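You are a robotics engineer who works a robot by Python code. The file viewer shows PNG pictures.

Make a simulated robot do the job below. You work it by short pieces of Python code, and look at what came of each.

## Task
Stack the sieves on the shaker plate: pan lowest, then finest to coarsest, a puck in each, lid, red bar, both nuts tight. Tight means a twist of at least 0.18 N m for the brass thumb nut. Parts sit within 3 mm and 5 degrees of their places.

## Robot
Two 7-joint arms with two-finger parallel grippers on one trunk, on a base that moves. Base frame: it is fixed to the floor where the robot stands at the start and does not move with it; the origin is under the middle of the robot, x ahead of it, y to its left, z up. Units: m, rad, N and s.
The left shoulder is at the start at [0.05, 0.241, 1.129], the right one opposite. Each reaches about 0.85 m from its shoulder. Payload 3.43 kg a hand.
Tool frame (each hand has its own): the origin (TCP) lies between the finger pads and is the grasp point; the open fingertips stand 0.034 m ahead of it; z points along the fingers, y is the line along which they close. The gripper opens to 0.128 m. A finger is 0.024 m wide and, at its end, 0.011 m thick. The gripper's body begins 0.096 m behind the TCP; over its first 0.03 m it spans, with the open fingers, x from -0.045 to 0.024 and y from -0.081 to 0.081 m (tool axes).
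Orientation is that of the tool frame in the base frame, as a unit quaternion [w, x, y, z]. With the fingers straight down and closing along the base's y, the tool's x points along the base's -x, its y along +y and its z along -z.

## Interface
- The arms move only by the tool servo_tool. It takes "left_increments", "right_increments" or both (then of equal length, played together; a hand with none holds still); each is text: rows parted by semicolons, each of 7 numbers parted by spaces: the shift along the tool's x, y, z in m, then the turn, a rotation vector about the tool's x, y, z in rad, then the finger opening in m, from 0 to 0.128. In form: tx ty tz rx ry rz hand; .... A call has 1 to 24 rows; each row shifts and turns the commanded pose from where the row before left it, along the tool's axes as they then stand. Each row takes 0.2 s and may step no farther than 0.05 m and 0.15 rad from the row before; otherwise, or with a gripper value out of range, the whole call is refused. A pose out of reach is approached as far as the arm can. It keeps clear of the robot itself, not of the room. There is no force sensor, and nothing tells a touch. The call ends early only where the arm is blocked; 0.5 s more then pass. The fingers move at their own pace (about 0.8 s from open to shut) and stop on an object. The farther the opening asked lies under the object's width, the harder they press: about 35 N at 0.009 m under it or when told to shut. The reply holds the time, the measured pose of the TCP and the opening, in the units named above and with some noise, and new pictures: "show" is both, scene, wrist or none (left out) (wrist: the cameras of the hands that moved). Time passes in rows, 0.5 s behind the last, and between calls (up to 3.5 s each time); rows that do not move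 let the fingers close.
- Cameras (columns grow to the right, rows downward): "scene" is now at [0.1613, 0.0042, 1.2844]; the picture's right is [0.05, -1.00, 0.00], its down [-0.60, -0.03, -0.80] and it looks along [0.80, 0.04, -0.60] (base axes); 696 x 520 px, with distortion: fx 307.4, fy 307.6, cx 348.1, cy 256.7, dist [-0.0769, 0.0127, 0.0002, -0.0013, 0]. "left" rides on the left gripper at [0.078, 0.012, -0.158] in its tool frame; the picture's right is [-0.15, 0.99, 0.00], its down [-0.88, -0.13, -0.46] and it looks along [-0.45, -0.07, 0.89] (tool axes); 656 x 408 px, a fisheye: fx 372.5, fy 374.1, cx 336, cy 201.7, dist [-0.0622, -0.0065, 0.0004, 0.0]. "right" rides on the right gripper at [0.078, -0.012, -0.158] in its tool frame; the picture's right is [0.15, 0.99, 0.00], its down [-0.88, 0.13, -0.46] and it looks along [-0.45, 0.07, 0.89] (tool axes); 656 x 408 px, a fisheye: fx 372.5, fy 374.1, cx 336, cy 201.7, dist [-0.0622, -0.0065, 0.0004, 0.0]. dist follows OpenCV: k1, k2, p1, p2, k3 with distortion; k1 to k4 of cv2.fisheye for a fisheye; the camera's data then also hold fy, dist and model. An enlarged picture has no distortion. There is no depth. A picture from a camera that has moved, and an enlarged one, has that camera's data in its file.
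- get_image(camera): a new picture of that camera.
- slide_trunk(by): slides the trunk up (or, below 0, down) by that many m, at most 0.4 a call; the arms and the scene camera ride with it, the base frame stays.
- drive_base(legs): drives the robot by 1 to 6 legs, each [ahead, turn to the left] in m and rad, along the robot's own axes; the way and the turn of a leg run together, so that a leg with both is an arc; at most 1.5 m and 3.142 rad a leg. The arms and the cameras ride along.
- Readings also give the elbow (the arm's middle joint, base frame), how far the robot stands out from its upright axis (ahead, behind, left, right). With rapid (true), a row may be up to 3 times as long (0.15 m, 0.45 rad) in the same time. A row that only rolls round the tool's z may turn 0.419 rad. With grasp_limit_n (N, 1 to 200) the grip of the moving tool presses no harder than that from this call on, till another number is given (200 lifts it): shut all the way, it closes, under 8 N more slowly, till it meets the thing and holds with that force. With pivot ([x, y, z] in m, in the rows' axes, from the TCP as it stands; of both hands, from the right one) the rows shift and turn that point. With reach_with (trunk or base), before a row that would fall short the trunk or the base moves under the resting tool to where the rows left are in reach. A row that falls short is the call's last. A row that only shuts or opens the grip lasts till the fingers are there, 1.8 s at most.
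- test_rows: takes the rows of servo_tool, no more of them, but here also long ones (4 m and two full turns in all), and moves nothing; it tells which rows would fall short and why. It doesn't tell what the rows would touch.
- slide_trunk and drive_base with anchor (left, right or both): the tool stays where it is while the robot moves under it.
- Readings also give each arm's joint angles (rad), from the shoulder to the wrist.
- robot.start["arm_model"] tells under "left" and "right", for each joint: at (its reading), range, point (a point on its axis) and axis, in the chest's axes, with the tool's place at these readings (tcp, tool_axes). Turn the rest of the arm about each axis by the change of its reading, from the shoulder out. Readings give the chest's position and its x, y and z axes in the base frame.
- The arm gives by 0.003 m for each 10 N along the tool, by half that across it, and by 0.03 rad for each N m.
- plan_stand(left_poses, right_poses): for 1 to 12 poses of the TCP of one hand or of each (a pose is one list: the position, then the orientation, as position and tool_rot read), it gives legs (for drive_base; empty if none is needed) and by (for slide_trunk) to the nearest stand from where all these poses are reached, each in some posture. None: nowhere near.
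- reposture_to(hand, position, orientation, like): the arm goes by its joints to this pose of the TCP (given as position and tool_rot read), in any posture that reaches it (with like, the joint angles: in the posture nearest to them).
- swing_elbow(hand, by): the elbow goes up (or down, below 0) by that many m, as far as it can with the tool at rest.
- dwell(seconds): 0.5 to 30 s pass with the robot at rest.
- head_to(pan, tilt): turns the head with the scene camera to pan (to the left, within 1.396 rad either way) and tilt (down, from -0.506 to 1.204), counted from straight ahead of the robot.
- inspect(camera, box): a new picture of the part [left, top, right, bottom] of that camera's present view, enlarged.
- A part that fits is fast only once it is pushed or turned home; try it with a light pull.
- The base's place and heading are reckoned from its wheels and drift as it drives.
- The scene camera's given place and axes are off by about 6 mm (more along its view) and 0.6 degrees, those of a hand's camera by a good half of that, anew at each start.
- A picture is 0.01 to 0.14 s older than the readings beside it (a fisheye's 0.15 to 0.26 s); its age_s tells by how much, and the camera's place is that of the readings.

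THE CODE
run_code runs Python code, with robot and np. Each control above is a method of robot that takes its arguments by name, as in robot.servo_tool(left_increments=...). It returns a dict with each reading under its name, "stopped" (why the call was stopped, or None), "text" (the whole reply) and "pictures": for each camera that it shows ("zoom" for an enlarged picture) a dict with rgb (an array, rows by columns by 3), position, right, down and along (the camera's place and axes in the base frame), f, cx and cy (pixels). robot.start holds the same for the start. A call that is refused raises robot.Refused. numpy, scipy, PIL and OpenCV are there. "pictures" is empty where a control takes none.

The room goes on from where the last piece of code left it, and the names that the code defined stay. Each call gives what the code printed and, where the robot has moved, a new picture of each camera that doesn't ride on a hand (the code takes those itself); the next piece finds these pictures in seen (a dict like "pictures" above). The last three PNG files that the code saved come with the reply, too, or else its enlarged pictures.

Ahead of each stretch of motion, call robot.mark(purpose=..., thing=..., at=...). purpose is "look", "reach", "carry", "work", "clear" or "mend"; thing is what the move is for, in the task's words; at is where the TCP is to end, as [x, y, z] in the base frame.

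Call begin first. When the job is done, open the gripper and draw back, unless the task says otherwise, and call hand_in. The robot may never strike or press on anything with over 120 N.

Request:
begin()

```text
The code runs in /workdir/runs/start0.
time_s: 0.0
left_position: [0.3745, 0.2321, 1.0989]
left_tool_rot: [0.0, 0.0, 1.0, 0.0]
left_width: 0.1279
left_joint angles: [-0.449, 2.372, 0.855, 1.913, 2.311, -1.532, 0.84]
left_elbow: [0.1612, 0.4452, 1.3311]
right_position: [0.4217, -0.1276, 1.0965]
right_tool_rot: [0.001, 0.001, 1.0, 0.001]
right_width: 0.128
right_joint angles: [1.899, 0.541, -1.342, 1.674, -1.23, 1.923, -1.915]
right_elbow: [0.3095, -0.3833, 1.2244]
trunk travel left (down, up): [-0.3, 0.101]
robot x, y, heading: [-0.0025, -0.0022, -0.003]
stands out: [0.467, 0.28, 0.519, 0.45]
chest position: [-0.0009, 0.0001, 1.1289]
chest axes: [[1.0, 0.0, 0.0], [0.0, 1.0, 0.0], [0.0, 0.0, 1.0]]
head pan, tilt: [0.045, 0.649]
at 0 s; pictures: scene
```

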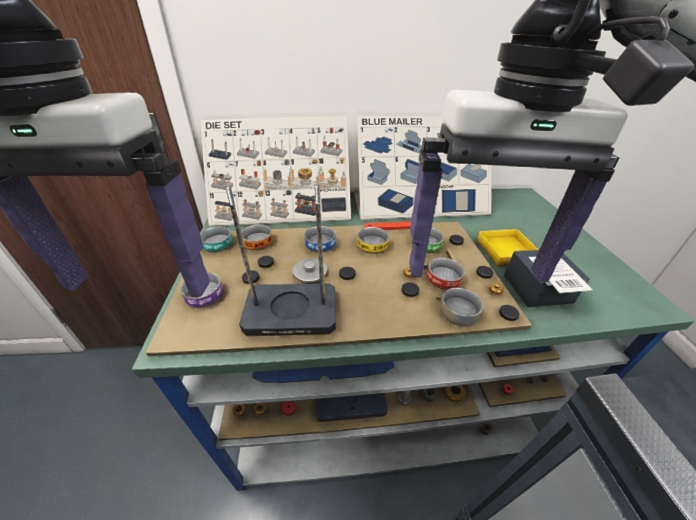

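```python
from PIL import Image
import json
print(robot.start.keys())
print(robot.start['arm_model'])
def save(p,name):
    Image.fromarray(p['rgb']).save(name)
r=robot.inspect(camera='scene',box=[170,170,370,350]); save(r['pictures']['zoom'],'z1.png'); print(r['text'])
print({k:v for k,v in r['pictures']['zoom'].items() if k!='rgb'}, r['pictures']['zoom']['rgb'].shape)
r=robot.inspect(camera='scene',box=[340,200,540,350]); save(r['pictures']['zoom'],'z2.png')
r=robot.inspect(camera='scene',box=[190,105,500,230]); save(r['pictures']['zoom'],'z3.png')
```

```text
dict_keys(['stopped', 'text', 'time_s', 'left_position', 'left_tool_rot', 'left_width', 'left_joint angles', 'left_elbow', 'right_position', 'right_tool_rot', 'right_width', 'right_joint angles', 'right_elbow', 'trunk travel left (down, up)', 'robot x, y, heading', 'stands out', 'chest position', 'chest axes', 'head pan, tilt', 'pictures', 'arm_model'])
{'left': {'at': [-0.44785, 2.37225, 0.85556, 1.91236, 2.31047, -1.53222, 0.84003], 'range': [[-1.15192, 2.96706], [-0.40143, 2.56563], [-2.56563, 2.56563], [0.03491, 2.51327], [-2.86234, 2.86234], [-2.00713, 2.00713], [-3.00197, 3.00197]], 'point': [[0.05, 0.1768, 0.0], [0.05, 0.2412, 0.0], [0.0789, 0.3058, 0.0602], [0.1628, 0.446, 0.2045], [0.2382, 0.384, 0.2143], [0.3743, 0.2322, 0.2065], [0.3743, 0.2322, 0.1515]], 'axis': [[0.0, -1.0, 0.0], [0.9014, 0.0, -0.4331], [-0.3111, -0.6957, -0.6475], [0.483, 0.4711, -0.7381], [-0.667, 0.7441, 0.0384], [-0.7446, -0.6675, 0.0], [-0.0001, 0.0001, 1.0]], 'slides': [False, False, False, False, False, False, False], 'tcp': [0.3743, 0.2322, -0.0295], 'tool_axes': [[-1.0, -0.0001, -0.0001], [-0.0001, 1.0, -0.0001], [0.0001, -0.0001, -1.0]]}, 'right': {'at': [1.89944, 0.54175, -1.34268, 1.6736, -1.22993, 1.92318, -1.91428], 'range':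 [[-1.15192, 2.96706], [-0.40143, 2.56563], [-2.56563, 2.56563], [0.03491, 2.51327], [-2.86234, 2.86234], [-2.00713, 2.00713], [-3.00197, 3.00197]], 'point': [[0.05, -0.1767, 0.0], [0.05, -0.2411, 0.0], [0.1254, -0.2891, 0.0257], [0.3094, -0.3843, 0.0932], [0.3568, -0.3081, 0.1327], [0.4215, -0.1279, 0.2033], [0.4215, -0.1279, 0.1483]], 'axis': [[0.0, -1.0, 0.0], [0.3228, 0.0, -0.9465], [0.8109, -0.5157, 0.2765], [-0.4248, -0.1938, 0.8843], [0.317, 0.8831, 0.3458], [-0.9412, 0.3379, 0.0], [0.0002, 0.0007, -1.0]], 'slides': [False, False, False, False, False, False, False], 'tcp': [0.4216, -0.1278, -0.0327], 'tool_axes': [[-1.0, 0.0011, -0.0002], [0.0011, 1.0, 0.0007], [0.0002, 0.0007, -1.0]]}}
2.79 times; it has an f, cx and cy of its own
{'position': array([0.1613, 0.0042, 1.2844]), 'right': array([ 0.0457, -0.999 ,  0.    ]), 'down': array([-0.6042, -0.0276, -0.7964]), 'along': array([ 0.7955,  0.0364, -0.6048]), 'f': 857.1, 'cx': 573.0, 'cy': 249.1, 'age_s': 0.045} (517, 696, 3)
at 0 s; pictures: z1.png, z2.png, z3.png
```

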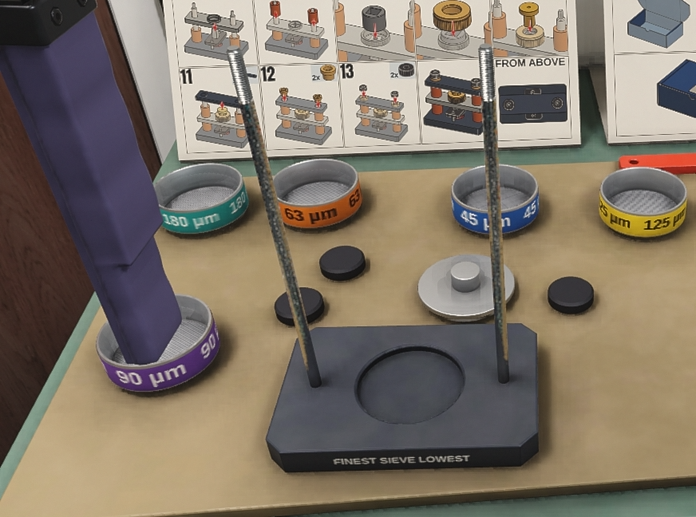

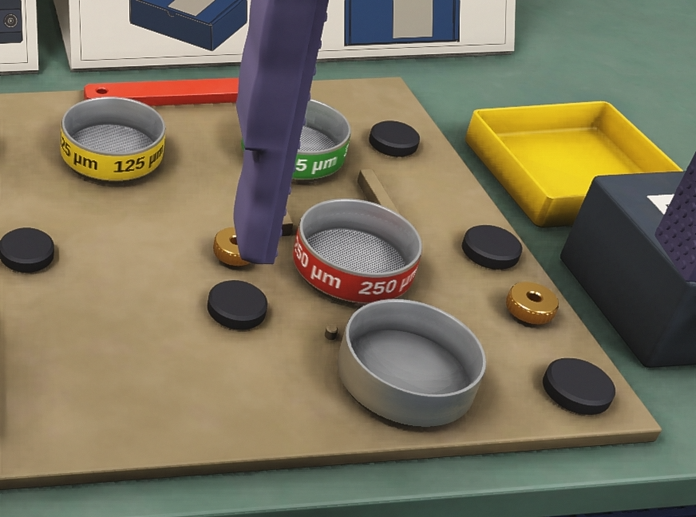

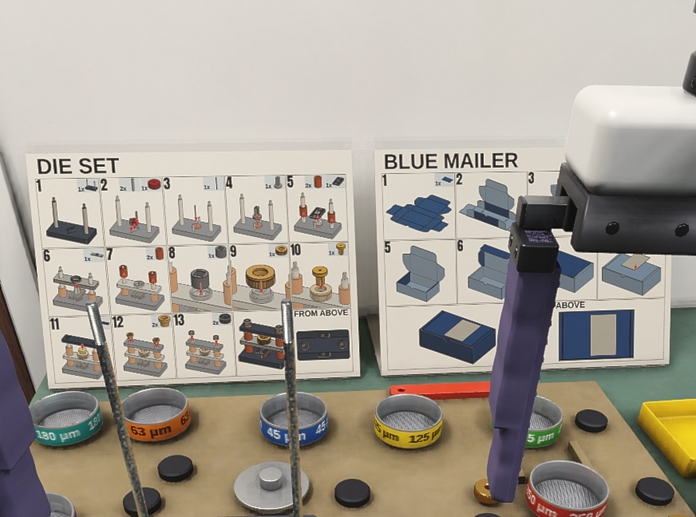

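```python
L0=robot.get_image(camera='left')['pictures']['left']; save(L0,'l.png')
R0=robot.get_image(camera='right')['pictures']['right']; save(R0,'r.png')
S0=robot.get_image(camera='scene')['pictures']['scene']
for p in (L0,R0,S0): print({k:v for k,v in p.items() if k!='rgb'})
```

```text
{'position': array([0.2963, 0.2449, 1.2567]), 'right': array([ 0.1453,  0.9893, -0.0011]), 'down': array([ 0.8804, -0.1288,  0.4563]), 'along': array([ 0.4513, -0.0673, -0.8898]), 'f': 372.5, 'cx': 336.0, 'cy': 201.7, 'fy': 374.1, 'dist': array([-0.0622, -0.0065,  0.0004,  0.    ]), 'model': 'fisheye', 'age_s': 0.243}
{'position': array([ 0.3434, -0.1408,  1.2537]), 'right': array([-0.1469,  0.9892,  0.0013]), 'down': array([0.8801, 0.1301, 0.4567]), 'along': array([ 0.4516,  0.0682, -0.8896]), 'f': 372.5, 'cx': 336.0, 'cy': 201.7, 'fy': 374.1, 'dist': array([-0.0622, -0.0065,  0.0004,  0.    ]), 'model': 'fisheye', 'age_s': 0.235}
{'position': array([0.1613, 0.0042, 1.2844]), 'right': array([ 0.0457, -0.999 ,  0.    ]), 'down': array([-0.6042, -0.0276, -0.7964]), 'along': array([ 0.7955,  0.0364, -0.6048]), 'f': 307.4, 'cx': 348.1, 'cy': 256.7, 'fy': 307.6, 'dist': array([-0.0769,  0.0127,  0.0002, -0.0013,  0.    ]), 'model': 'radial', 'age_s': 0.045}
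at 0 s; pictures: l.png, r.png
```

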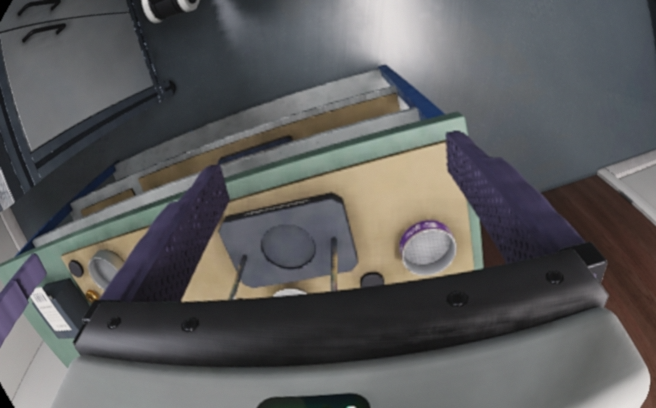

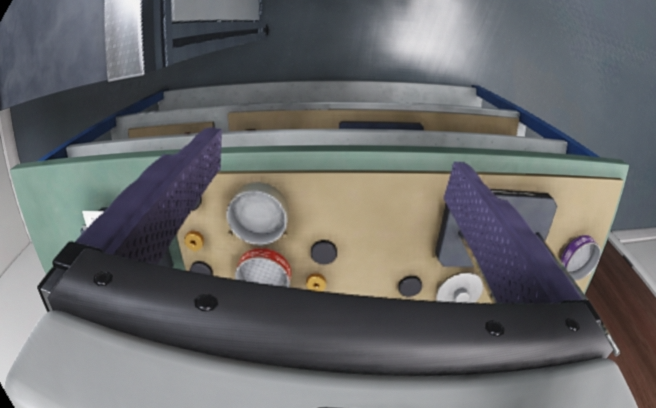

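```python
def zoom(cam,box,name=None):
    r=robot.inspect(camera=cam,box=[int(b) for b in box]); p=r['pictures']['zoom']
    if name: save(p,name)
    return p
Za=zoom('scene',[390,210,500,295],'z1.png')
Zb=zoom('scene',[420,260,530,345],'z2.png')
Zc=zoom('scene',[235,255,345,340],'z3.png')
```

```text
at 0 s; pictures: z1.png, z2.png, z3.png
```

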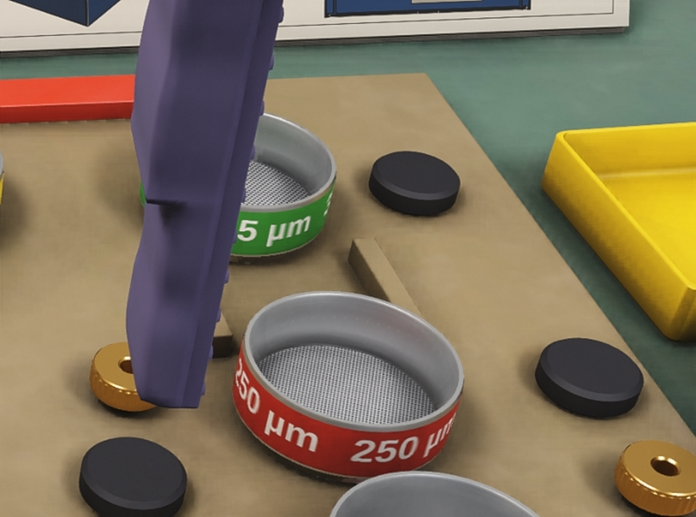

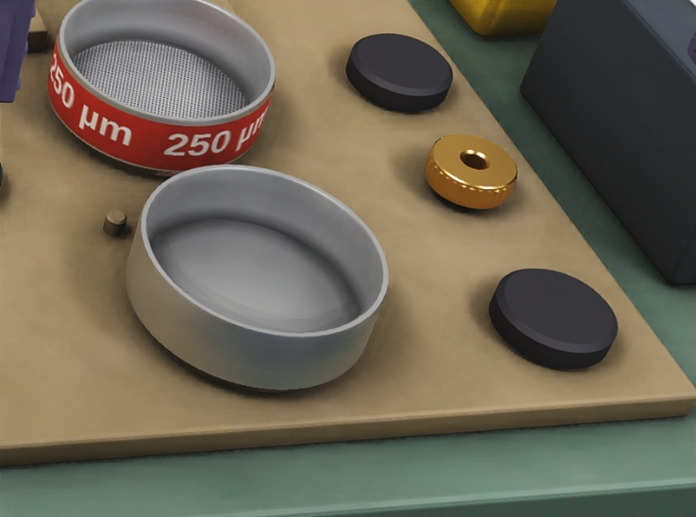

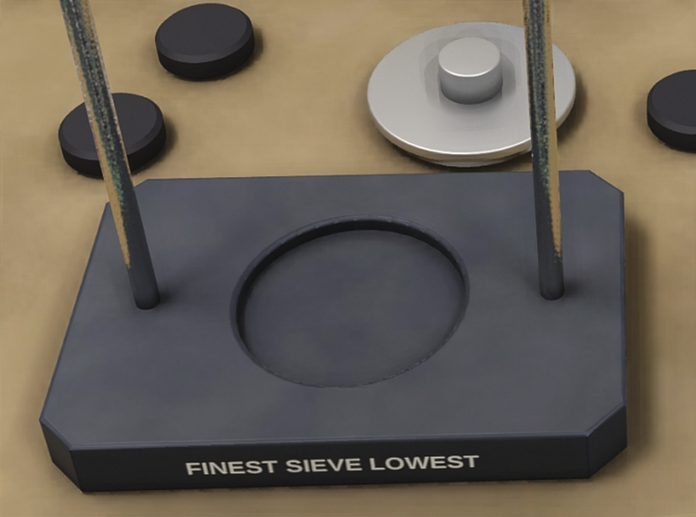

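```python
Zd=zoom('right',[170,170,350,300],'z1.png')
Ze=zoom('left',[210,180,390,310],'z2.png')
Zf=zoom('scene',[180,180,340,300],'z3.png')
```

```text
at 0 s; pictures: z1.png, z2.png, z3.png
```

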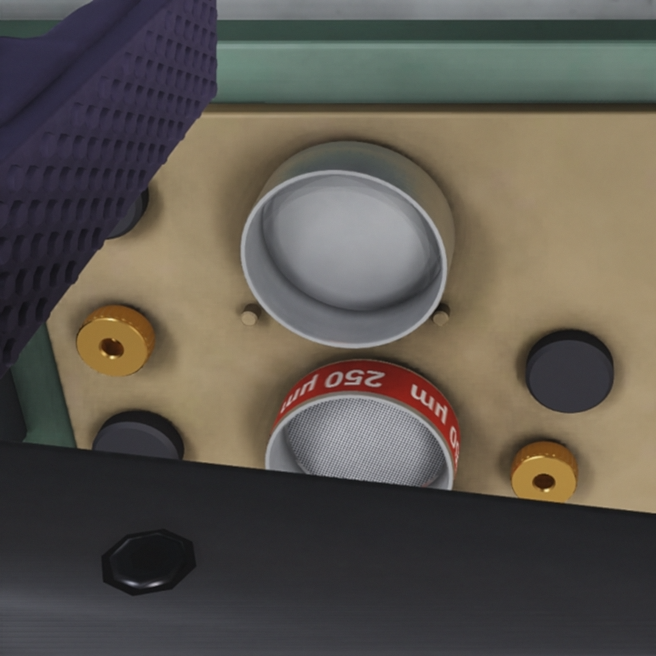

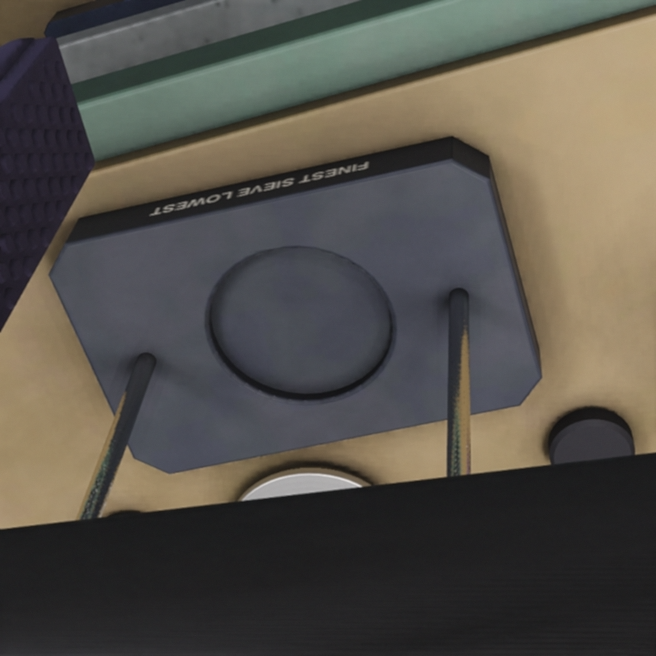

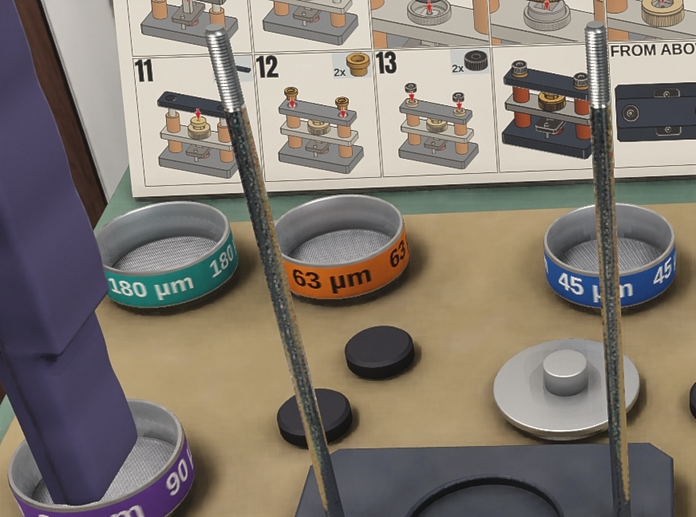

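```python
import cv2
from scipy.spatial.transform import Rotation as Rot
from scipy.optimize import least_squares
np.set_printoptions(precision=4,suppress=True,linewidth=150)
def camR(p):
    R=np.array([p['right'],p['down'],p['along']]).T
    U,_,Vt=np.linalg.svd(R); return U@Vt
def Kmat(p): return np.array([[p['f'],0,p['cx']],[0,p.get('fy',p['f']),p['cy']],[0,0,1.]])
def norm_pts(p,uv):
    uv=np.array(uv,float).reshape(-1,1,2)
    if p.get('model')=='fisheye': return cv2.fisheye.undistortPoints(uv,Kmat(p),np.array(p['dist'],float)).reshape(-1,2)
    if p.get('model')=='radial': return cv2.undistortPointsIter(uv,Kmat(p),np.array(p['dist'],float),None,None,(3,50,1e-10)).reshape(-1,2)
    return (uv.reshape(-1,2)-[p['cx'],p['cy']])/p['f']
def ray(p,u,v):
    n=norm_pts(p,[[u,v]])[0]; d=camR(p)@np.array([n[0],n[1],1.]); return np.array(p['position']),d/np.linalg.norm(d)
def proj(p,P):
    P=np.array(P,float).reshape(-1,3); c=(P-p['position'])@camR(p)
    if p.get('model')=='fisheye':
        return cv2.fisheye.projectPoints(c.reshape(-1,1,3),np.zeros(3),np.zeros(3),Kmat(p),np.array(p['dist'],float))[0].reshape(-1,2)
    if p.get('model')=='radial':
        return cv2.projectPoints(c,np.zeros(3),np.zeros(3),Kmat(p),np.array(p['dist'],float))[0].reshape(-1,2)
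    return c[:,:2]/c[:,2:]*p['f']+[p['cx'],p['cy']]
def onz(p,u,v,z):
    o,d=ray(p,u,v); return o+d*(z-o[2])/d[2]
def tri(*obs):
    A=np.zeros((3,3));b=np.zeros(3);rs=[]
    for p,u,v in obs:
        o,d=ray(p,u,v);M=np.eye(3)-np.outer(d,d);A+=M;b+=M@o;rs.append((o,M))
    X=np.linalg.solve(A,b); return X,[round(float(np.linalg.norm(M@(X-o))),4) for o,M in rs]
for Z in (Za,Zb,Zc,Zd,Ze,Zf): print({k:v for k,v in Z.items() if k!='rgb'},Z['rgb'].shape)
print('rod L base',tri((Zc,147,301),(Ze,458,296)))
print('rod R base',tri((Zc,552,293),(Ze,146,360)))
print('recess',tri((Zc,350,300),(Ze,301,323)))
print('nutR hole',tri((Zb,474,159),(Zd,111,348)))
print('pan rim',tri((Zb,264,249),(Zd,344,259)))
print('peg',tri((Zb,115,216),(Zd,442,317)))
print('puck',tri((Za,133,475),(Zd,570,377)))
```

```text
{'position': array([0.1613, 0.0042, 1.2844]), 'right': array([ 0.0457, -0.999 ,  0.    ]), 'down': array([-0.6042, -0.0276, -0.7964]), 'along': array([ 0.7955,  0.0364, -0.6048]), 'f': 1832.3, 'cx': -240.1, 'cy': 284.2, 'age_s': 0.045} (517, 696, 3)
{'position': array([0.1613, 0.0042, 1.2844]), 'right': array([ 0.0457, -0.999 ,  0.    ]), 'down': array([-0.6042, -0.0276, -0.7964]), 'along': array([ 0.7955,  0.0364, -0.6048]), 'f': 1807.2, 'cx': -418.9, 'cy': -19.7, 'age_s': 0.045} (517, 696, 3)
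{'position': array([0.1613, 0.0042, 1.2844]), 'right': array([ 0.0457, -0.999 ,  0.    ]), 'down': array([-0.6042, -0.0276, -0.7964]), 'along': array([ 0.7955,  0.0364, -0.6048]), 'f': 1844.2, 'cx': 701.2, 'cy': 10.5, 'age_s': 0.045} (517, 696, 3)
{'position': array([ 0.3434, -0.1408,  1.2537]), 'right': array([-0.1469,  0.9892,  0.0013]), 'down': array([0.8801, 0.1301, 0.4567]), 'along': array([ 0.4516,  0.0682, -0.8896]), 'f': 1215.5, 'cx': 608.6, 'cy': 204.6, 'age_s': 0.235} (656, 656, 3)
{'position': array([0.2963, 0.2449, 1.2567]), 'right': array([ 0.1453,  0.9893, -0.0011]), 'down': array([ 0.8804, -0.1288,  0.4563]), 'along': array([ 0.4513, -0.0673, -0.8898]), 'f': 1262.5, 'cx': 464.6, 'cy': 167.4, 'age_s': 0.243} (656, 656, 3)
{'position': array([0.1613, 0.0042, 1.2844]), 'right': array([ 0.0457, -0.999 ,  0.    ]), 'down': array([-0.6042, -0.0276, -0.7964]), 'along': array([ 0.7955,  0.0364, -0.6048]), 'f': 1293.0, 'cx': 727.5, 'cy': 330.9, 'age_s': 0.045} (517, 696, 3)
rod L base (array([0.5608, 0.2015, 0.8526]), [0.0052, 0.0052])
rod R base (array([0.5763, 0.0735, 0.8466]), [0.0048, 0.0048])
recess (array([0.5677, 0.1383, 0.8482]), [0.0057, 0.0057])
nutR hole (array([ 0.6494, -0.2963,  0.8418]), [0.0039, 0.0039])
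pan rim (array([ 0.5849, -0.2023,  0.8573]), [0.0041, 0.0041])
peg (array([ 0.6204, -0.165 ,  0.8347]), [0.0045, 0.0045])
puck (array([ 0.6432, -0.1096,  0.8335]), [0.0043, 0.0043])
at 0 s; pictures: none, as the robot has not moved
```

```python
from PIL import ImageDraw
def topview(p,z,x0,x1,y0,y1,res=0.001,name=None,grid=0.05):
    xs=np.arange(x1,x0,-res); ys=np.arange(y1,y0,-res)
    X,Y=np.meshgrid(xs,ys,indexing='ij')
    P=np.stack([X.ravel(),Y.ravel(),np.full(X.size,z)],1)
    uv=proj(p,P).reshape(X.shape+(2,)).astype(np.float32)
    im=cv2.remap(p['rgb'],uv[...,0],uv[...,1],cv2.INTER_CUBIC)
    I=Image.fromarray(im); d=ImageDraw.Draw(I)
    if grid:
        for x in np.arange(np.ceil(x0/grid)*grid,x1,grid):
            r=(x1-x)/res; d.line([(0,r),(8,r)],fill=(255,0,0)); d.text((10,r-5),'%.2f'%x,fill=(255,0,0))
            for y in np.arange(np.ceil(y0/grid)*grid,y1,grid):
                c=(y1-y)/res; d.ellipse([c-1,r-1,c+1,r+1],fill=(255,0,0))
        for y in np.arange(np.ceil(y0/grid)*grid,y1,grid):
            c=(y1-y)/res; d.text((c-12,2),'%.2f'%y,fill=(255,0,0))
    if name: I.save(name)
    return I
topview(S0,0.825,0.35,1.05,-0.65,0.5,res=0.001,name='z1.png')
for nm,(u,v),b in (('L',(217,30),np.array([0.5608,0.2015])),('R',(595,26),np.array([0.5763,0.0735]))):
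    o,d=ray(Zf,u,v); 
    for z in (1.0,1.03,1.05,1.07,1.09): print(nm,z,o+d*(z-o[2])/d[2])
print(onz(Zc,147,301,0.85),onz(Zc,552,293,0.85))
print('table edge',onz(S0,133,368,0.815),onz(S0,690,320,0.815))
print('floor', onz(S0,240,490,0), onz(S0,620,375,0.5),onz(S0,590,378,0.6))
```

```text
L 1.0 [0.7838 0.3006 1.    ]
L 1.03 [0.7181 0.2694 1.03  ]
L 1.05 [0.6743 0.2485 1.05  ]
L 1.07 [0.6305 0.2277 1.07  ]
L 1.09 [0.5868 0.2068 1.09  ]
R 1.0 [0.7978 0.1033 1.    ]
R 1.03 [0.7307 0.0928 1.03  ]
R 1.05 [0.6859 0.0859 1.05  ]
R 1.07 [0.6411 0.0789 1.07  ]
R 1.09 [0.5964 0.0719 1.09  ]
[0.5698 0.2018 0.85  ] [0.5793 0.0717 0.85  ]
table edge [0.4376 0.396  0.815 ] [ 0.5887 -0.7108  0.815 ]
floor [0.4677 0.4009 0.    ] [ 0.6561 -0.7743  0.5   ] [ 0.5846 -0.5882  0.6   ]
at 0 s; pictures: z1.png
```

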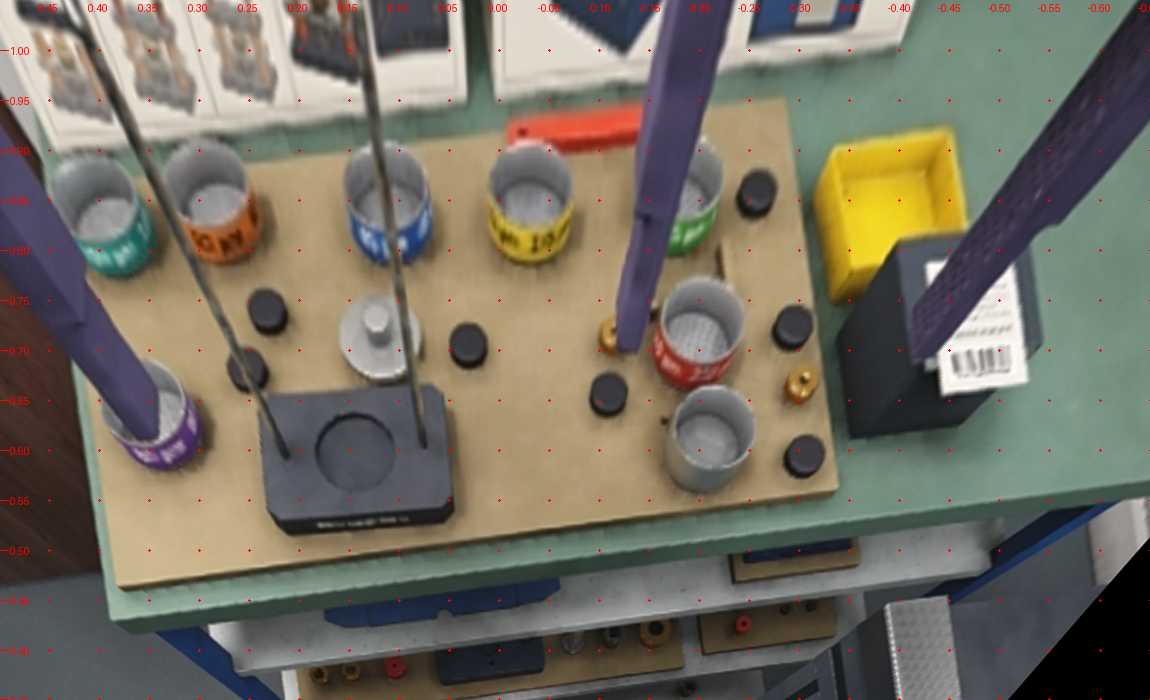

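```python
def pose(r,h):
    q=r[h+'_tool_rot']; return np.array(r[h+'_position']),Rot.from_quat([q[1],q[2],q[3],q[0]]).as_matrix()
st=robot.start
H1=zoom('scene',[400,0,696,300]); H2=zoom('scene',[0,0,260,310])
def drawbox(I,p,T,lo,hi,col):
    d=ImageDraw.Draw(I); o,R=T
    C=np.array([[x,y,z] for x in (lo[0],hi[0]) for y in (lo[1],hi[1]) for z in (lo[2],hi[2])])
    for i in range(8):
        for j in range(i+1,8):
            if bin(i^j).count('1')==1:
                pts=proj(p,o+np.linspace(C[i],C[j],8)@R.T); d.line([tuple(q) for q in pts],fill=col)
for H,h,n in ((H1,'right','z1.png'),(H2,'left','z2.png')):
    I=Image.fromarray(H['rgb']); T=pose(st,h)
    drawbox(I,H,T,[-0.045,-0.081,-0.126],[0.024,0.081,-0.096],(255,0,0))
    drawbox(I,H,T,[-0.012,0.064,0],[0.012,0.075,0.034],(0,255,0))
    drawbox(I,H,T,[-0.012,-0.075,0],[0.012,-0.064,0.034],(0,255,0))
    s=-1 if h=='right' else 1
    drawbox(I,H,T,[0.076,s*0.012-0.002,-0.16],[0.08,s*0.012+0.002,-0.156],(255,255,0))
    I.save(n); print(H['rgb'].shape)
H3=zoom('scene',[450,260,696,520],'z3.png')
```

```text
(517, 696, 3)
(517, 696, 3)
at 0 s; pictures: z1.png, z2.png, z3.png
```

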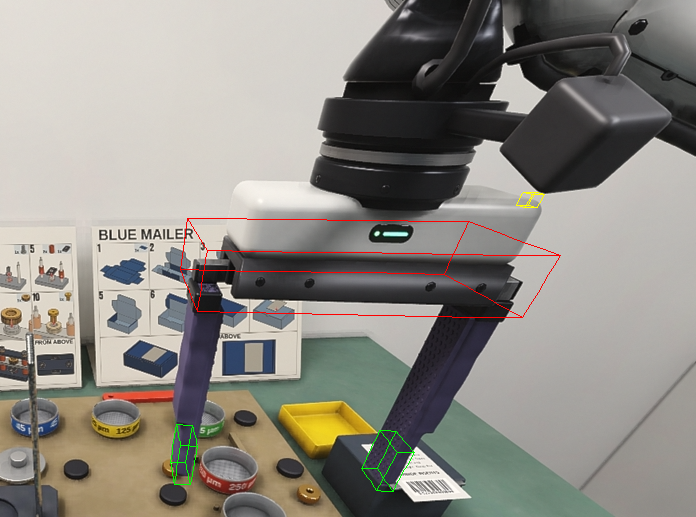

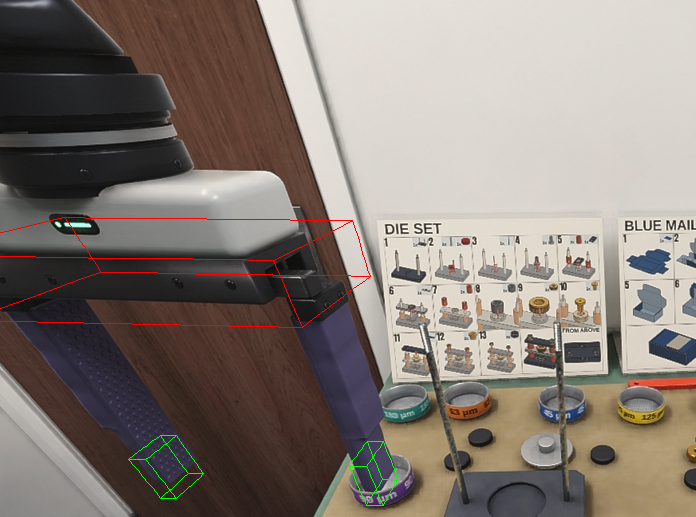

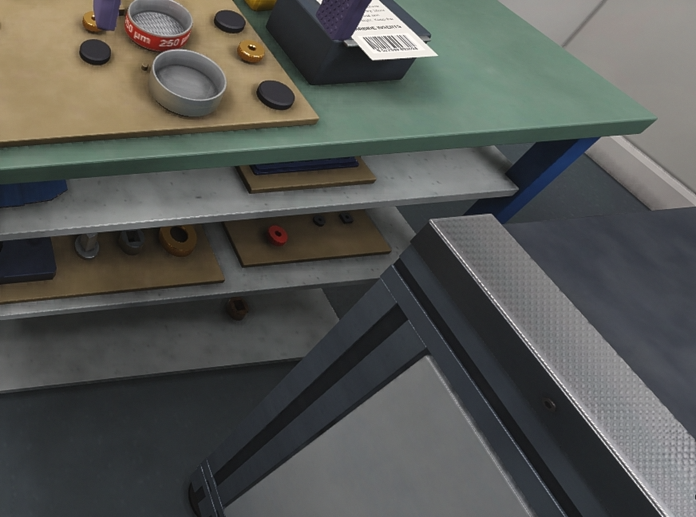

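```python
print('cart wheel',onz(H3,195,500,0.02))
for z in (0.6,0.7,0.75,0.8,0.85): print(z,onz(H3,432,218,z),onz(H3,696,510,z), onz(R0,105,78,z),onz(R0,143,75,z))
print('wheel',onz(L0,170,15,0.05), 'cart wheel L',onz(L0,168,88,0.02),'R',onz(R0,265,30,0.02))
print('leg',onz(L0,385,68,0.0),onz(S0,240,490,0))
Zg=zoom('left',[0,0,330,200],'z1.png')
Zh=zoom('right',[0,0,330,200],'z2.png')
def quat(R):
    q=Rot.from_matrix(R).as_quat(); return [float(q[3]),float(q[0]),float(q[1]),float(q[2])]
R_DOWN=np.array([[-1,0,0],[0,1,0],[0,0,-1.]])
def Rtool(yaw,tilt=0.0,lean=0.0):
    # yaw about world z (deg); tilt: fingers point forward (deg) about the closing axis
    return Rot.from_euler('z',yaw,degrees=True).as_matrix()@Rot.from_euler('x',lean,degrees=True).as_matrix()@Rot.from_euler('y',-tilt,degrees=True).as_matrix()@R_DOWN
print(Rtool(0,30))
def P7(p,R): return [float(x) for x in p]+quat(R)
r=robot.plan_stand(left_poses=[P7([0.815,0.385,0.86],Rtool(0,0)),P7([0.825,0.108,0.86],Rtool(0,0)),P7([0.57,0.138,1.12],Rtool(0,0))],right_poses=[P7([0.85,-0.255,0.86],Rtool(0,0)),P7([0.825,-0.03,0.86],Rtool(0,0))])
print(r['text'])
```

```text
cart wheel [ 0.3926 -0.3492  0.02  ]
0.6 [ 0.5878 -0.5824  0.6   ] [ 0.3008 -0.6497  0.6   ] [ 0.463  -0.6026  0.6   ] [ 0.4572 -0.5028  0.6   ]
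0.7 [ 0.5254 -0.4967  0.7   ] [ 0.2804 -0.5541  0.7   ] [ 0.4447 -0.5319  0.7   ] [ 0.4398 -0.4474  0.7   ]
0.75 [ 0.4943 -0.4539  0.75  ] [ 0.2702 -0.5064  0.75  ] [ 0.4356 -0.4966  0.75  ] [ 0.4311 -0.4197  0.75  ]
0.8 [ 0.4631 -0.411   0.8   ] [ 0.26   -0.4586  0.8   ] [ 0.4264 -0.4613  0.8   ] [ 0.4224 -0.392   0.8   ]
0.85 [ 0.432  -0.3682  0.85  ] [ 0.2498 -0.4108  0.85  ] [ 0.4173 -0.426   0.85  ] [ 0.4137 -0.3643  0.85  ]
wheel [ 0.1197 -0.304   0.05  ] cart wheel L [ 0.381  -0.3823  0.02  ] R [ 0.3799 -0.3693  0.02  ]
leg [0.4587 0.3866 0.    ] [0.4677 0.4009 0.    ]
[[-0.866  0.     0.5  ]
 [ 0.     1.     0.   ]
 [-0.5    0.    -0.866]]
legs: None
by: None
at 0 s; pictures: scene, z1.png, z2.png
```

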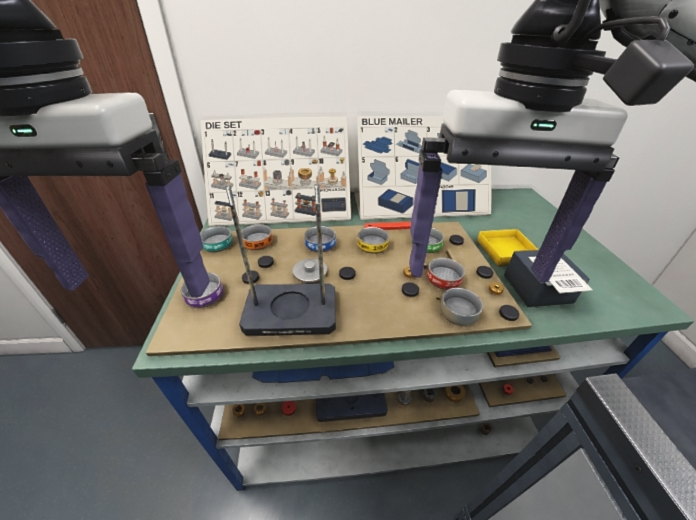

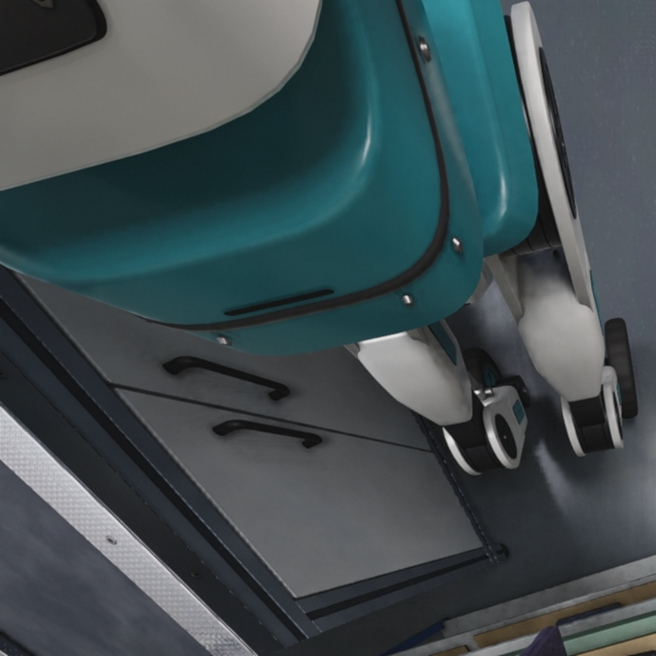

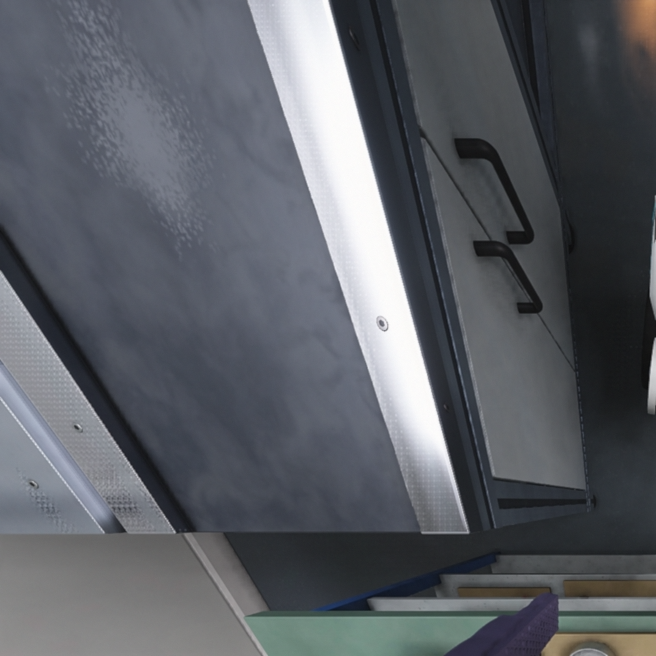

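```python
print('knee',tri((Zg,470,472),(Zh,652,413)))
for z in (0.2,0.3,0.4,0.5): print(z,onz(Zg,595,455,z),onz(Zg,485,472,z))
for z in (0.8,0.9,1.0): print('chest',z,onz(Zg,270,354,z),onz(Zg,470,300,z))
AM=st['arm_model']
def fk(h,q,full=False):
    m=AM[h]; R=np.eye(3); t=np.zeros(3); pts=[]; axs=[]
    for i in range(7):
        a=np.array(m['axis'][i]);a=a/np.linalg.norm(a); p=np.array(m['point'][i])
        pts.append(R@p+t); axs.append(R@a)
        Ri=Rot.from_rotvec(a*(q[i]-m['at'][i])).as_matrix()
        t=R@(p-Ri@p)+t; R=R@Ri
    P=R@np.array(m['tcp'])+t; Rt=R@np.array(m['tool_axes']).T
    return (P,Rt,np.array(pts),np.array(axs)) if full else (P,Rt)
def ik(h,P,R,q0,iters=200,margin=0.05):
    lo,hi=np.array(AM[h]['range']).T; lo=lo+margin; hi=hi-margin; q=np.clip(np.array(q0,float),lo,hi)
    for it in range(iters):
        p,Rt,pts,axs=fk(h,q,True)
        e=np.r_[P-p,0.3*Rot.from_matrix(R@Rt.T).as_rotvec()]
        if np.linalg.norm(e)<2e-4: break
        J=np.vstack([np.cross(axs,p-pts).T,0.3*axs.T])
        free=np.ones(7,bool)
        for k in range(3):
            Jf=J*free; dq=Jf.T@np.linalg.solve(Jf@Jf.T+1e-4*np.eye(6),e)
            bad=((q<=lo+1e-9)&(dq<0))|((q>=hi-1e-9)&(dq>0))
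            if not bad.any(): break
            free&=~bad
        dq*=min(1,0.3/(np.abs(dq).max()+1e-12)); q=np.clip(q+dq,lo,hi)
    return q,np.linalg.norm(e),pts
for h in ('left','right'):
    P,R,pts,axs=fk(h,np.zeros(7),True); print(h,P,'\n',R,'\n',pts,'\n',axs)
for poses in ([P7([0.815,0.385,0.86],Rtool(0,0))],[P7([0.57,0.138,1.12],Rtool(0,0))],[P7([0.815,0.385,0.86],Rtool(7,25)),P7([0.825,0.108,0.86],Rtool(7,25)),P7([0.56,0.2,1.12],Rtool(7,0)),P7([0.568,0.138,0.89],Rtool(7,35))]):
    print(robot.plan_stand(left_poses=poses)['text'])
```

```text
knee (array([ 0.1787, -0.1754,  0.4312]), [0.0025, 0.0025])
0.2 [0.1552 0.0824 0.2   ] [ 0.1491 -0.2498  0.2   ]
0.3 [0.1685 0.0978 0.3   ] [ 0.163 -0.203  0.3  ]
0.4 [0.1819 0.1132 0.4   ] [ 0.1769 -0.1561  0.4   ]
0.5 [0.1952 0.1285 0.5   ] [ 0.1909 -0.1093  0.5   ]
chest 0.8 [ 0.0907 -0.1606  0.8   ] [0.083  0.0773 0.8   ]
chest 0.9 [ 0.1357 -0.0718  0.9   ] [0.1297 0.114  0.9   ]
chest 1.0 [0.1807 0.017  1.    ] [0.1764 0.1507 1.    ]
left [ 0.0499  0.2413 -0.8461] 
 [[-1.     -0.0002 -0.    ]
 [-0.0002  1.      0.0001]
 [ 0.      0.0001 -1.    ]] 
 [[ 0.05    0.1768  0.    ]
 [ 0.05    0.2412  0.    ]
 [ 0.05    0.2412 -0.0929]
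 [ 0.0699  0.2412 -0.31  ]
 [ 0.0499  0.2412 -0.406 ]
 [ 0.05    0.2413 -0.6101]
 [ 0.05    0.2413 -0.6651]] 
 [[ 0.     -1.      0.    ]
 [ 1.      0.     -0.0001]
 [ 0.0001  0.      1.    ]
 [ 0.0001 -1.     -0.0001]
 [ 0.     -0.0001  1.    ]
 [ 0.0002 -1.     -0.0001]
 [ 0.     -0.0001  1.    ]]
right [ 0.0501 -0.2412 -0.846 ] 
 [[-1.     -0.      0.0001]
 [-0.      1.     -0.0001]
 [-0.0001 -0.0001 -1.    ]] 
 [[ 0.05   -0.1767  0.    ]
 [ 0.05   -0.2411  0.    ]
 [ 0.05   -0.2412 -0.093 ]
 [ 0.07   -0.2412 -0.31  ]
 [ 0.05   -0.2412 -0.406 ]
 [ 0.05   -0.2412 -0.61  ]
 [ 0.05   -0.2412 -0.665 ]] 
 [[ 0.     -1.      0.    ]
 [-1.      0.     -0.    ]
 [-0.     -0.0001 -1.    ]
 [-0.     -1.      0.0001]
 [ 0.0001 -0.0001 -1.    ]
 [-0.0001 -1.      0.0001]
 [ 0.0001 -0.0001 -1.    ]]
legs: [[0.0, 0.785], [0.2121, 0.0], [0.0, -1.309]]
by: 0.0
legs: [[0.075, 0.0]]
by: 0.1
legs: [[0.0, 0.464], [0.1677, 0.0], [0.0, -0.726]]
by: 0.0
at 0 s; pictures: scene
```

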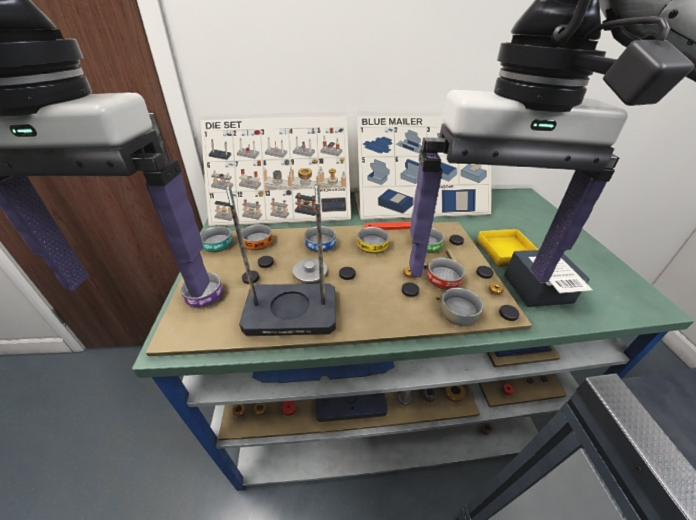

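```python
def circ(c,r,n=72,z=None):
    a=np.linspace(0,2*np.pi,n+1); return np.c_[c[0]+r*np.cos(a),c[1]+r*np.sin(a),np.full(n+1,c[2] if z is None else z)]
def fitc(p,uvs,z):
    P=np.array([onz(p,u,v,z) for u,v in uvs])[:,:2]
    A=np.c_[2*P,np.ones(len(P))]; s=np.linalg.lstsq(A,(P**2).sum(1),rcond=None)[0]
    r=np.sqrt(s[2]+s[0]**2+s[1]**2); return np.r_[s[:2],z],r,np.linalg.norm(P-s[:2],axis=1)-r
def show(p,curves,name,scale=1):
    I=Image.fromarray(p['rgb']); 
    if scale!=1: I=I.resize((int(I.width*scale),int(I.height*scale)),Image.BICUBIC)
    d=ImageDraw.Draw(I); cols=[(255,0,0),(0,255,0),(0,120,255),(255,255,0),(255,0,255),(0,255,255)]
    for i,c in enumerate(curves):
        uv=(proj(p,c)+0.5)*scale-0.5
        if len(uv)==1: u,v=uv[0]; d.ellipse([u-2,v-2,u+2,v+2],outline=cols[i%6])
        else: d.line([tuple(q) for q in uv],fill=cols[i%6])
    I.save(name)
c,r,e=fitc(Zb,[(140,220),(160,183),(225,165),(300,180),(360,220),(388,275),(370,320),(300,337),(220,320),(160,275)],0.857);print(c,r,e)
show(Zb,[circ(c,r),circ(c,r,z=c[2]-0.025),circ(c,r,z=c[2]-0.03),circ(c,r,z=c[2]-0.035)],'z1.png',1.5)
c2,r2,e=fitc(Za,[(241,350),(265,308),(328,292),(400,305),(450,340),(463,378),(440,417),(380,431),(310,420),(260,390)],0.857);print(c2,r2,e)
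show(Za,[circ(c2,r2),circ(c2,r2,z=c2[2]-0.025),circ(c2,r2,z=c2[2]-0.03),circ(c2,r2-0.002,z=c2[2]-0.021)],'z2.png',1.5)
print('puck',fitc(Zb,[(490,300),(510,272),(560,272),(605,298),(617,325),(590,351),(540,345),(505,322)],0.835))
print('nut',fitc(Zb,[(428,155),(445,137),(480,137),(510,155),(517,175),(495,190),(460,187),(435,172)],0.84))
print('recess',fitc(Zc,[(231,310),(260,245),(360,215),(440,235),(469,287),(430,360),(335,387),(255,362)],0.85))
print('lid',fitc(Zc,[(367,90),(400,42),(470,20),(555,42),(577,88),(530,143),(470,156),(395,133)],0.835))
print('knob',fitc(Zc,[(438,57),(470,37),(501,56),(470,76)],0.852))
Zi=zoom('scene',[355,205,445,260],'z3.png')
```

```text
[ 0.5894 -0.1993  0.857 ] 0.039007039434468864 [-0.0001  0.0006  0.0001 -0.0002 -0.0006 -0.0001  0.001  -0.0003 -0.0001 -0.0004]
[ 0.6885 -0.1884  0.857 ] 0.04021740713475526 [-0.0006 -0.0012 -0.0002  0.0014  0.0006 -0.0011 -0.0005 -0.0005  0.0009  0.0011]
puck (array([ 0.5871, -0.2992,  0.835 ]), np.float64(0.019197353684927945), array([ 0.0007, -0.0009, -0.0001,  0.0007, -0.    , -0.0006, -0.    ,  0.0001]))
nut (array([ 0.6525, -0.2935,  0.84  ]), np.float64(0.015230211014051403), array([-0.0004, -0.0009,  0.0006,  0.0005, -0.0003, -0.0008,  0.0005,  0.0007]))
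recess (array([0.575 , 0.1369, 0.85  ]), np.float64(0.038683795739209166), array([-0.001 ,  0.0021, -0.0009, -0.0005, -0.0003,  0.0014, -0.0002, -0.0008]))
lid (array([0.7017, 0.1161, 0.835 ]), np.float64(0.04037272376720796), array([ 0.0001,  0.0007,  0.0005, -0.0008, -0.0006,  0.0012,  0.0007, -0.0018]))
knob (array([0.6977, 0.1158, 0.852 ]), np.float64(0.011788022758315532), array([ 0., -0.,  0., -0.]))
at 0 s; pictures: z1.png, z2.png, z3.png
```

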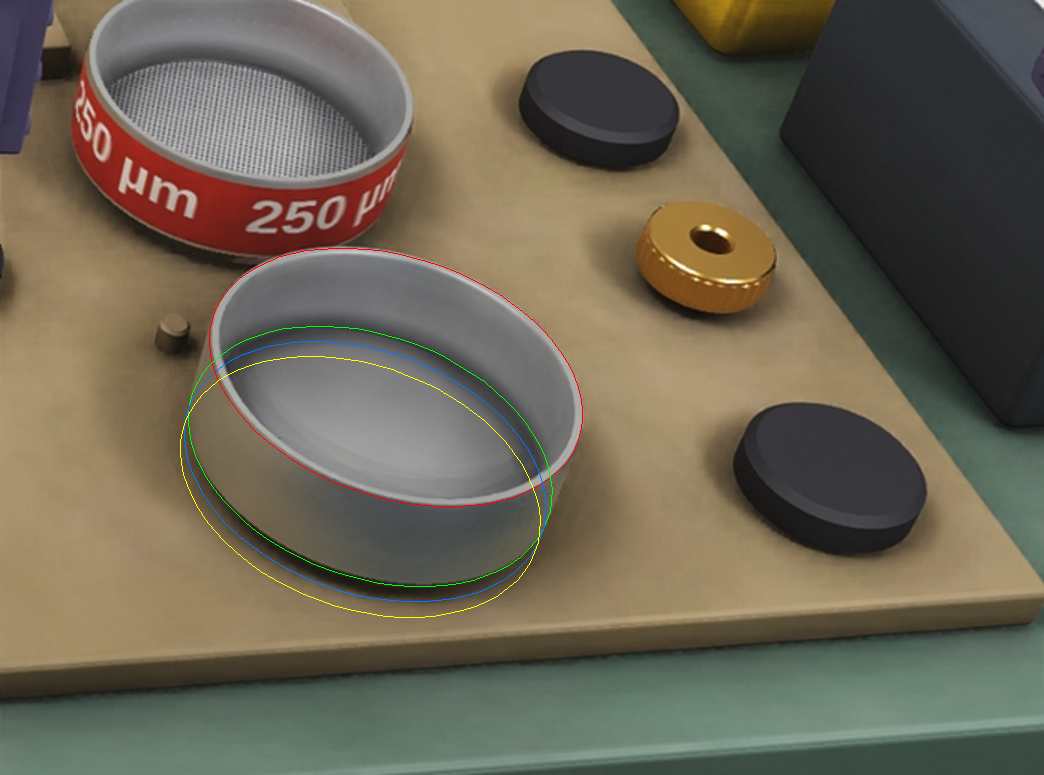

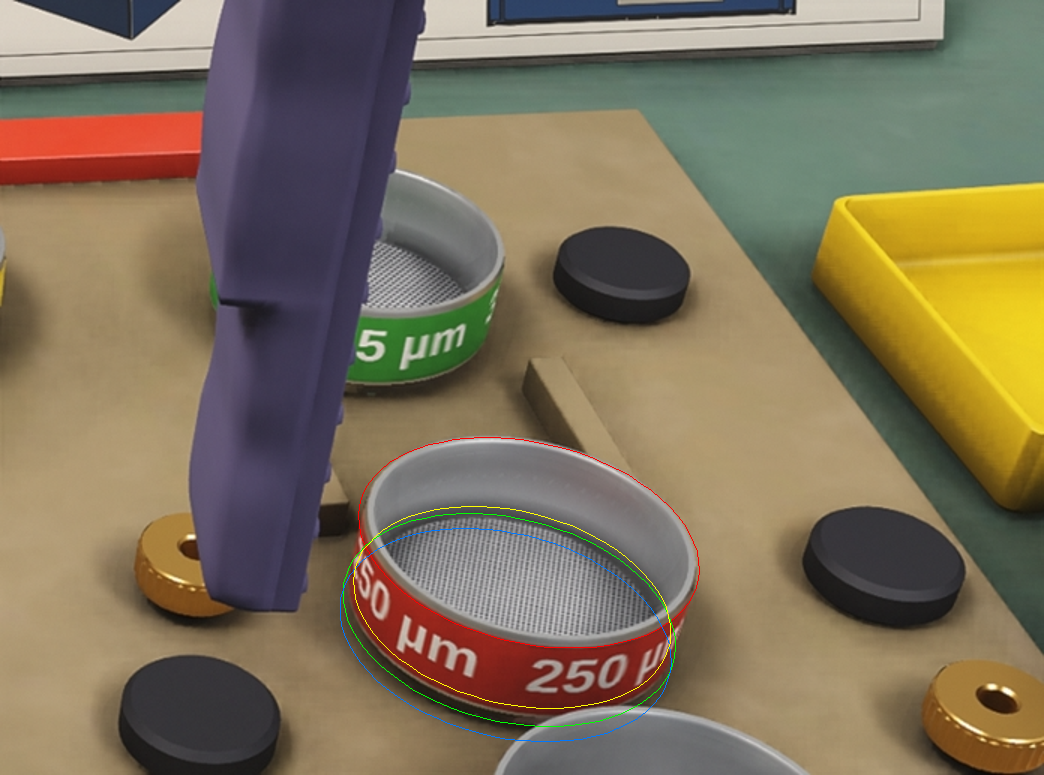

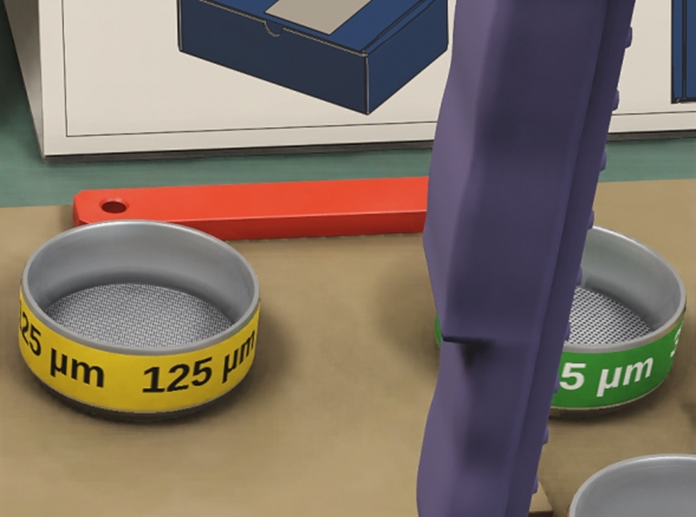

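```python
def rows_from(T0,poses):
    p,R=T0; out=[]
    for (p2,R2,w) in poses:
        p2=np.array(p2,float)
        t=R.T@(p2-p); rv=Rot.from_matrix(R.T@R2).as_rotvec()
        out.append(' '.join('%.6f'%x for x in list(t)+list(rv))+' %.4f'%w); p,R=p2,R2
    return '; '.join(out)
def test(h,T0,poses):
    r=robot.test_rows(**{h+'_increments':rows_from(T0,poses)}); return r['text']
adv,lat=0.25,0.02
def rf(x,y,z): return [x-adv,y-lat,z]
TL,TR=pose(st,'left'),pose(st,'right')
print(test('right',TR,[(rf(.57,-.27,.95),Rtool(-30),.1),(rf(.57,-.27,.875),Rtool(-60),.1),(rf(.62,-.1,1.02),Rtool(-60),.1),(rf(.58,.068,1.02),Rtool(-65),.1),(rf(.58,.068,.897),Rtool(-65),.1),(rf(.58,.068,1.02),Rtool(-65),.1),(rf(.75,.0,1.0),Rtool(-30),.1),(rf(.832,.007,.875),Rtool(0),.1),(rf(.8,-.1,.95),Rtool(-40),.1),(rf(.888,-.195,.86),Rtool(-90),.1)]))
print(test('right',TR,[(rf(.58,.003,1.135),Rtool(0),.05),(rf(.58,.003,1.135),Rtool(-90),.05),(rf(.58,.003,1.135),Rtool(-180),.05),(rf(.58,.133,1.135),Rtool(-180),.05),(rf(.58,.133,1.135),Rtool(-90),.05),(rf(.58,.133,1.135),Rtool(0),.05),(rf(.58,.133,1.135),Rtool(45),.05)]))
print(test('left',TL,[(rf(.66,.266,.95),Rtool(30),.1),(rf(.853,.175,.875),Rtool(30),.1),(rf(.856,.283,.875),Rtool(30),.1),(rf(.66,.068,1.02),Rtool(65),.1),(rf(.58,.068,1.02),Rtool(65),.1),(rf(.58,.068,.92),Rtool(65),.1),(rf(.58,.068,1.13),Rtool(90),.1)]))
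```

```text
every row is in reach
right hand would fall short: row 5, 6, 7 (row 5: the arm would meet the other arm; short by 0.0 m and 0.873 rad; another posture of the arm reaches the last pose; with reach_with the robot looks for a place from which the rows are in reach)
left hand would fall short: row 2, 3, 4, 5, 6, 7 (row 2: joint 1, 2 at its end (1 is at the shoulder); short by 0.108 m and 0.0 rad; another posture of the arm reaches the last pose; with reach_with the robot looks for a place from which the rows are in reach)
at 0 s; pictures: scene
```

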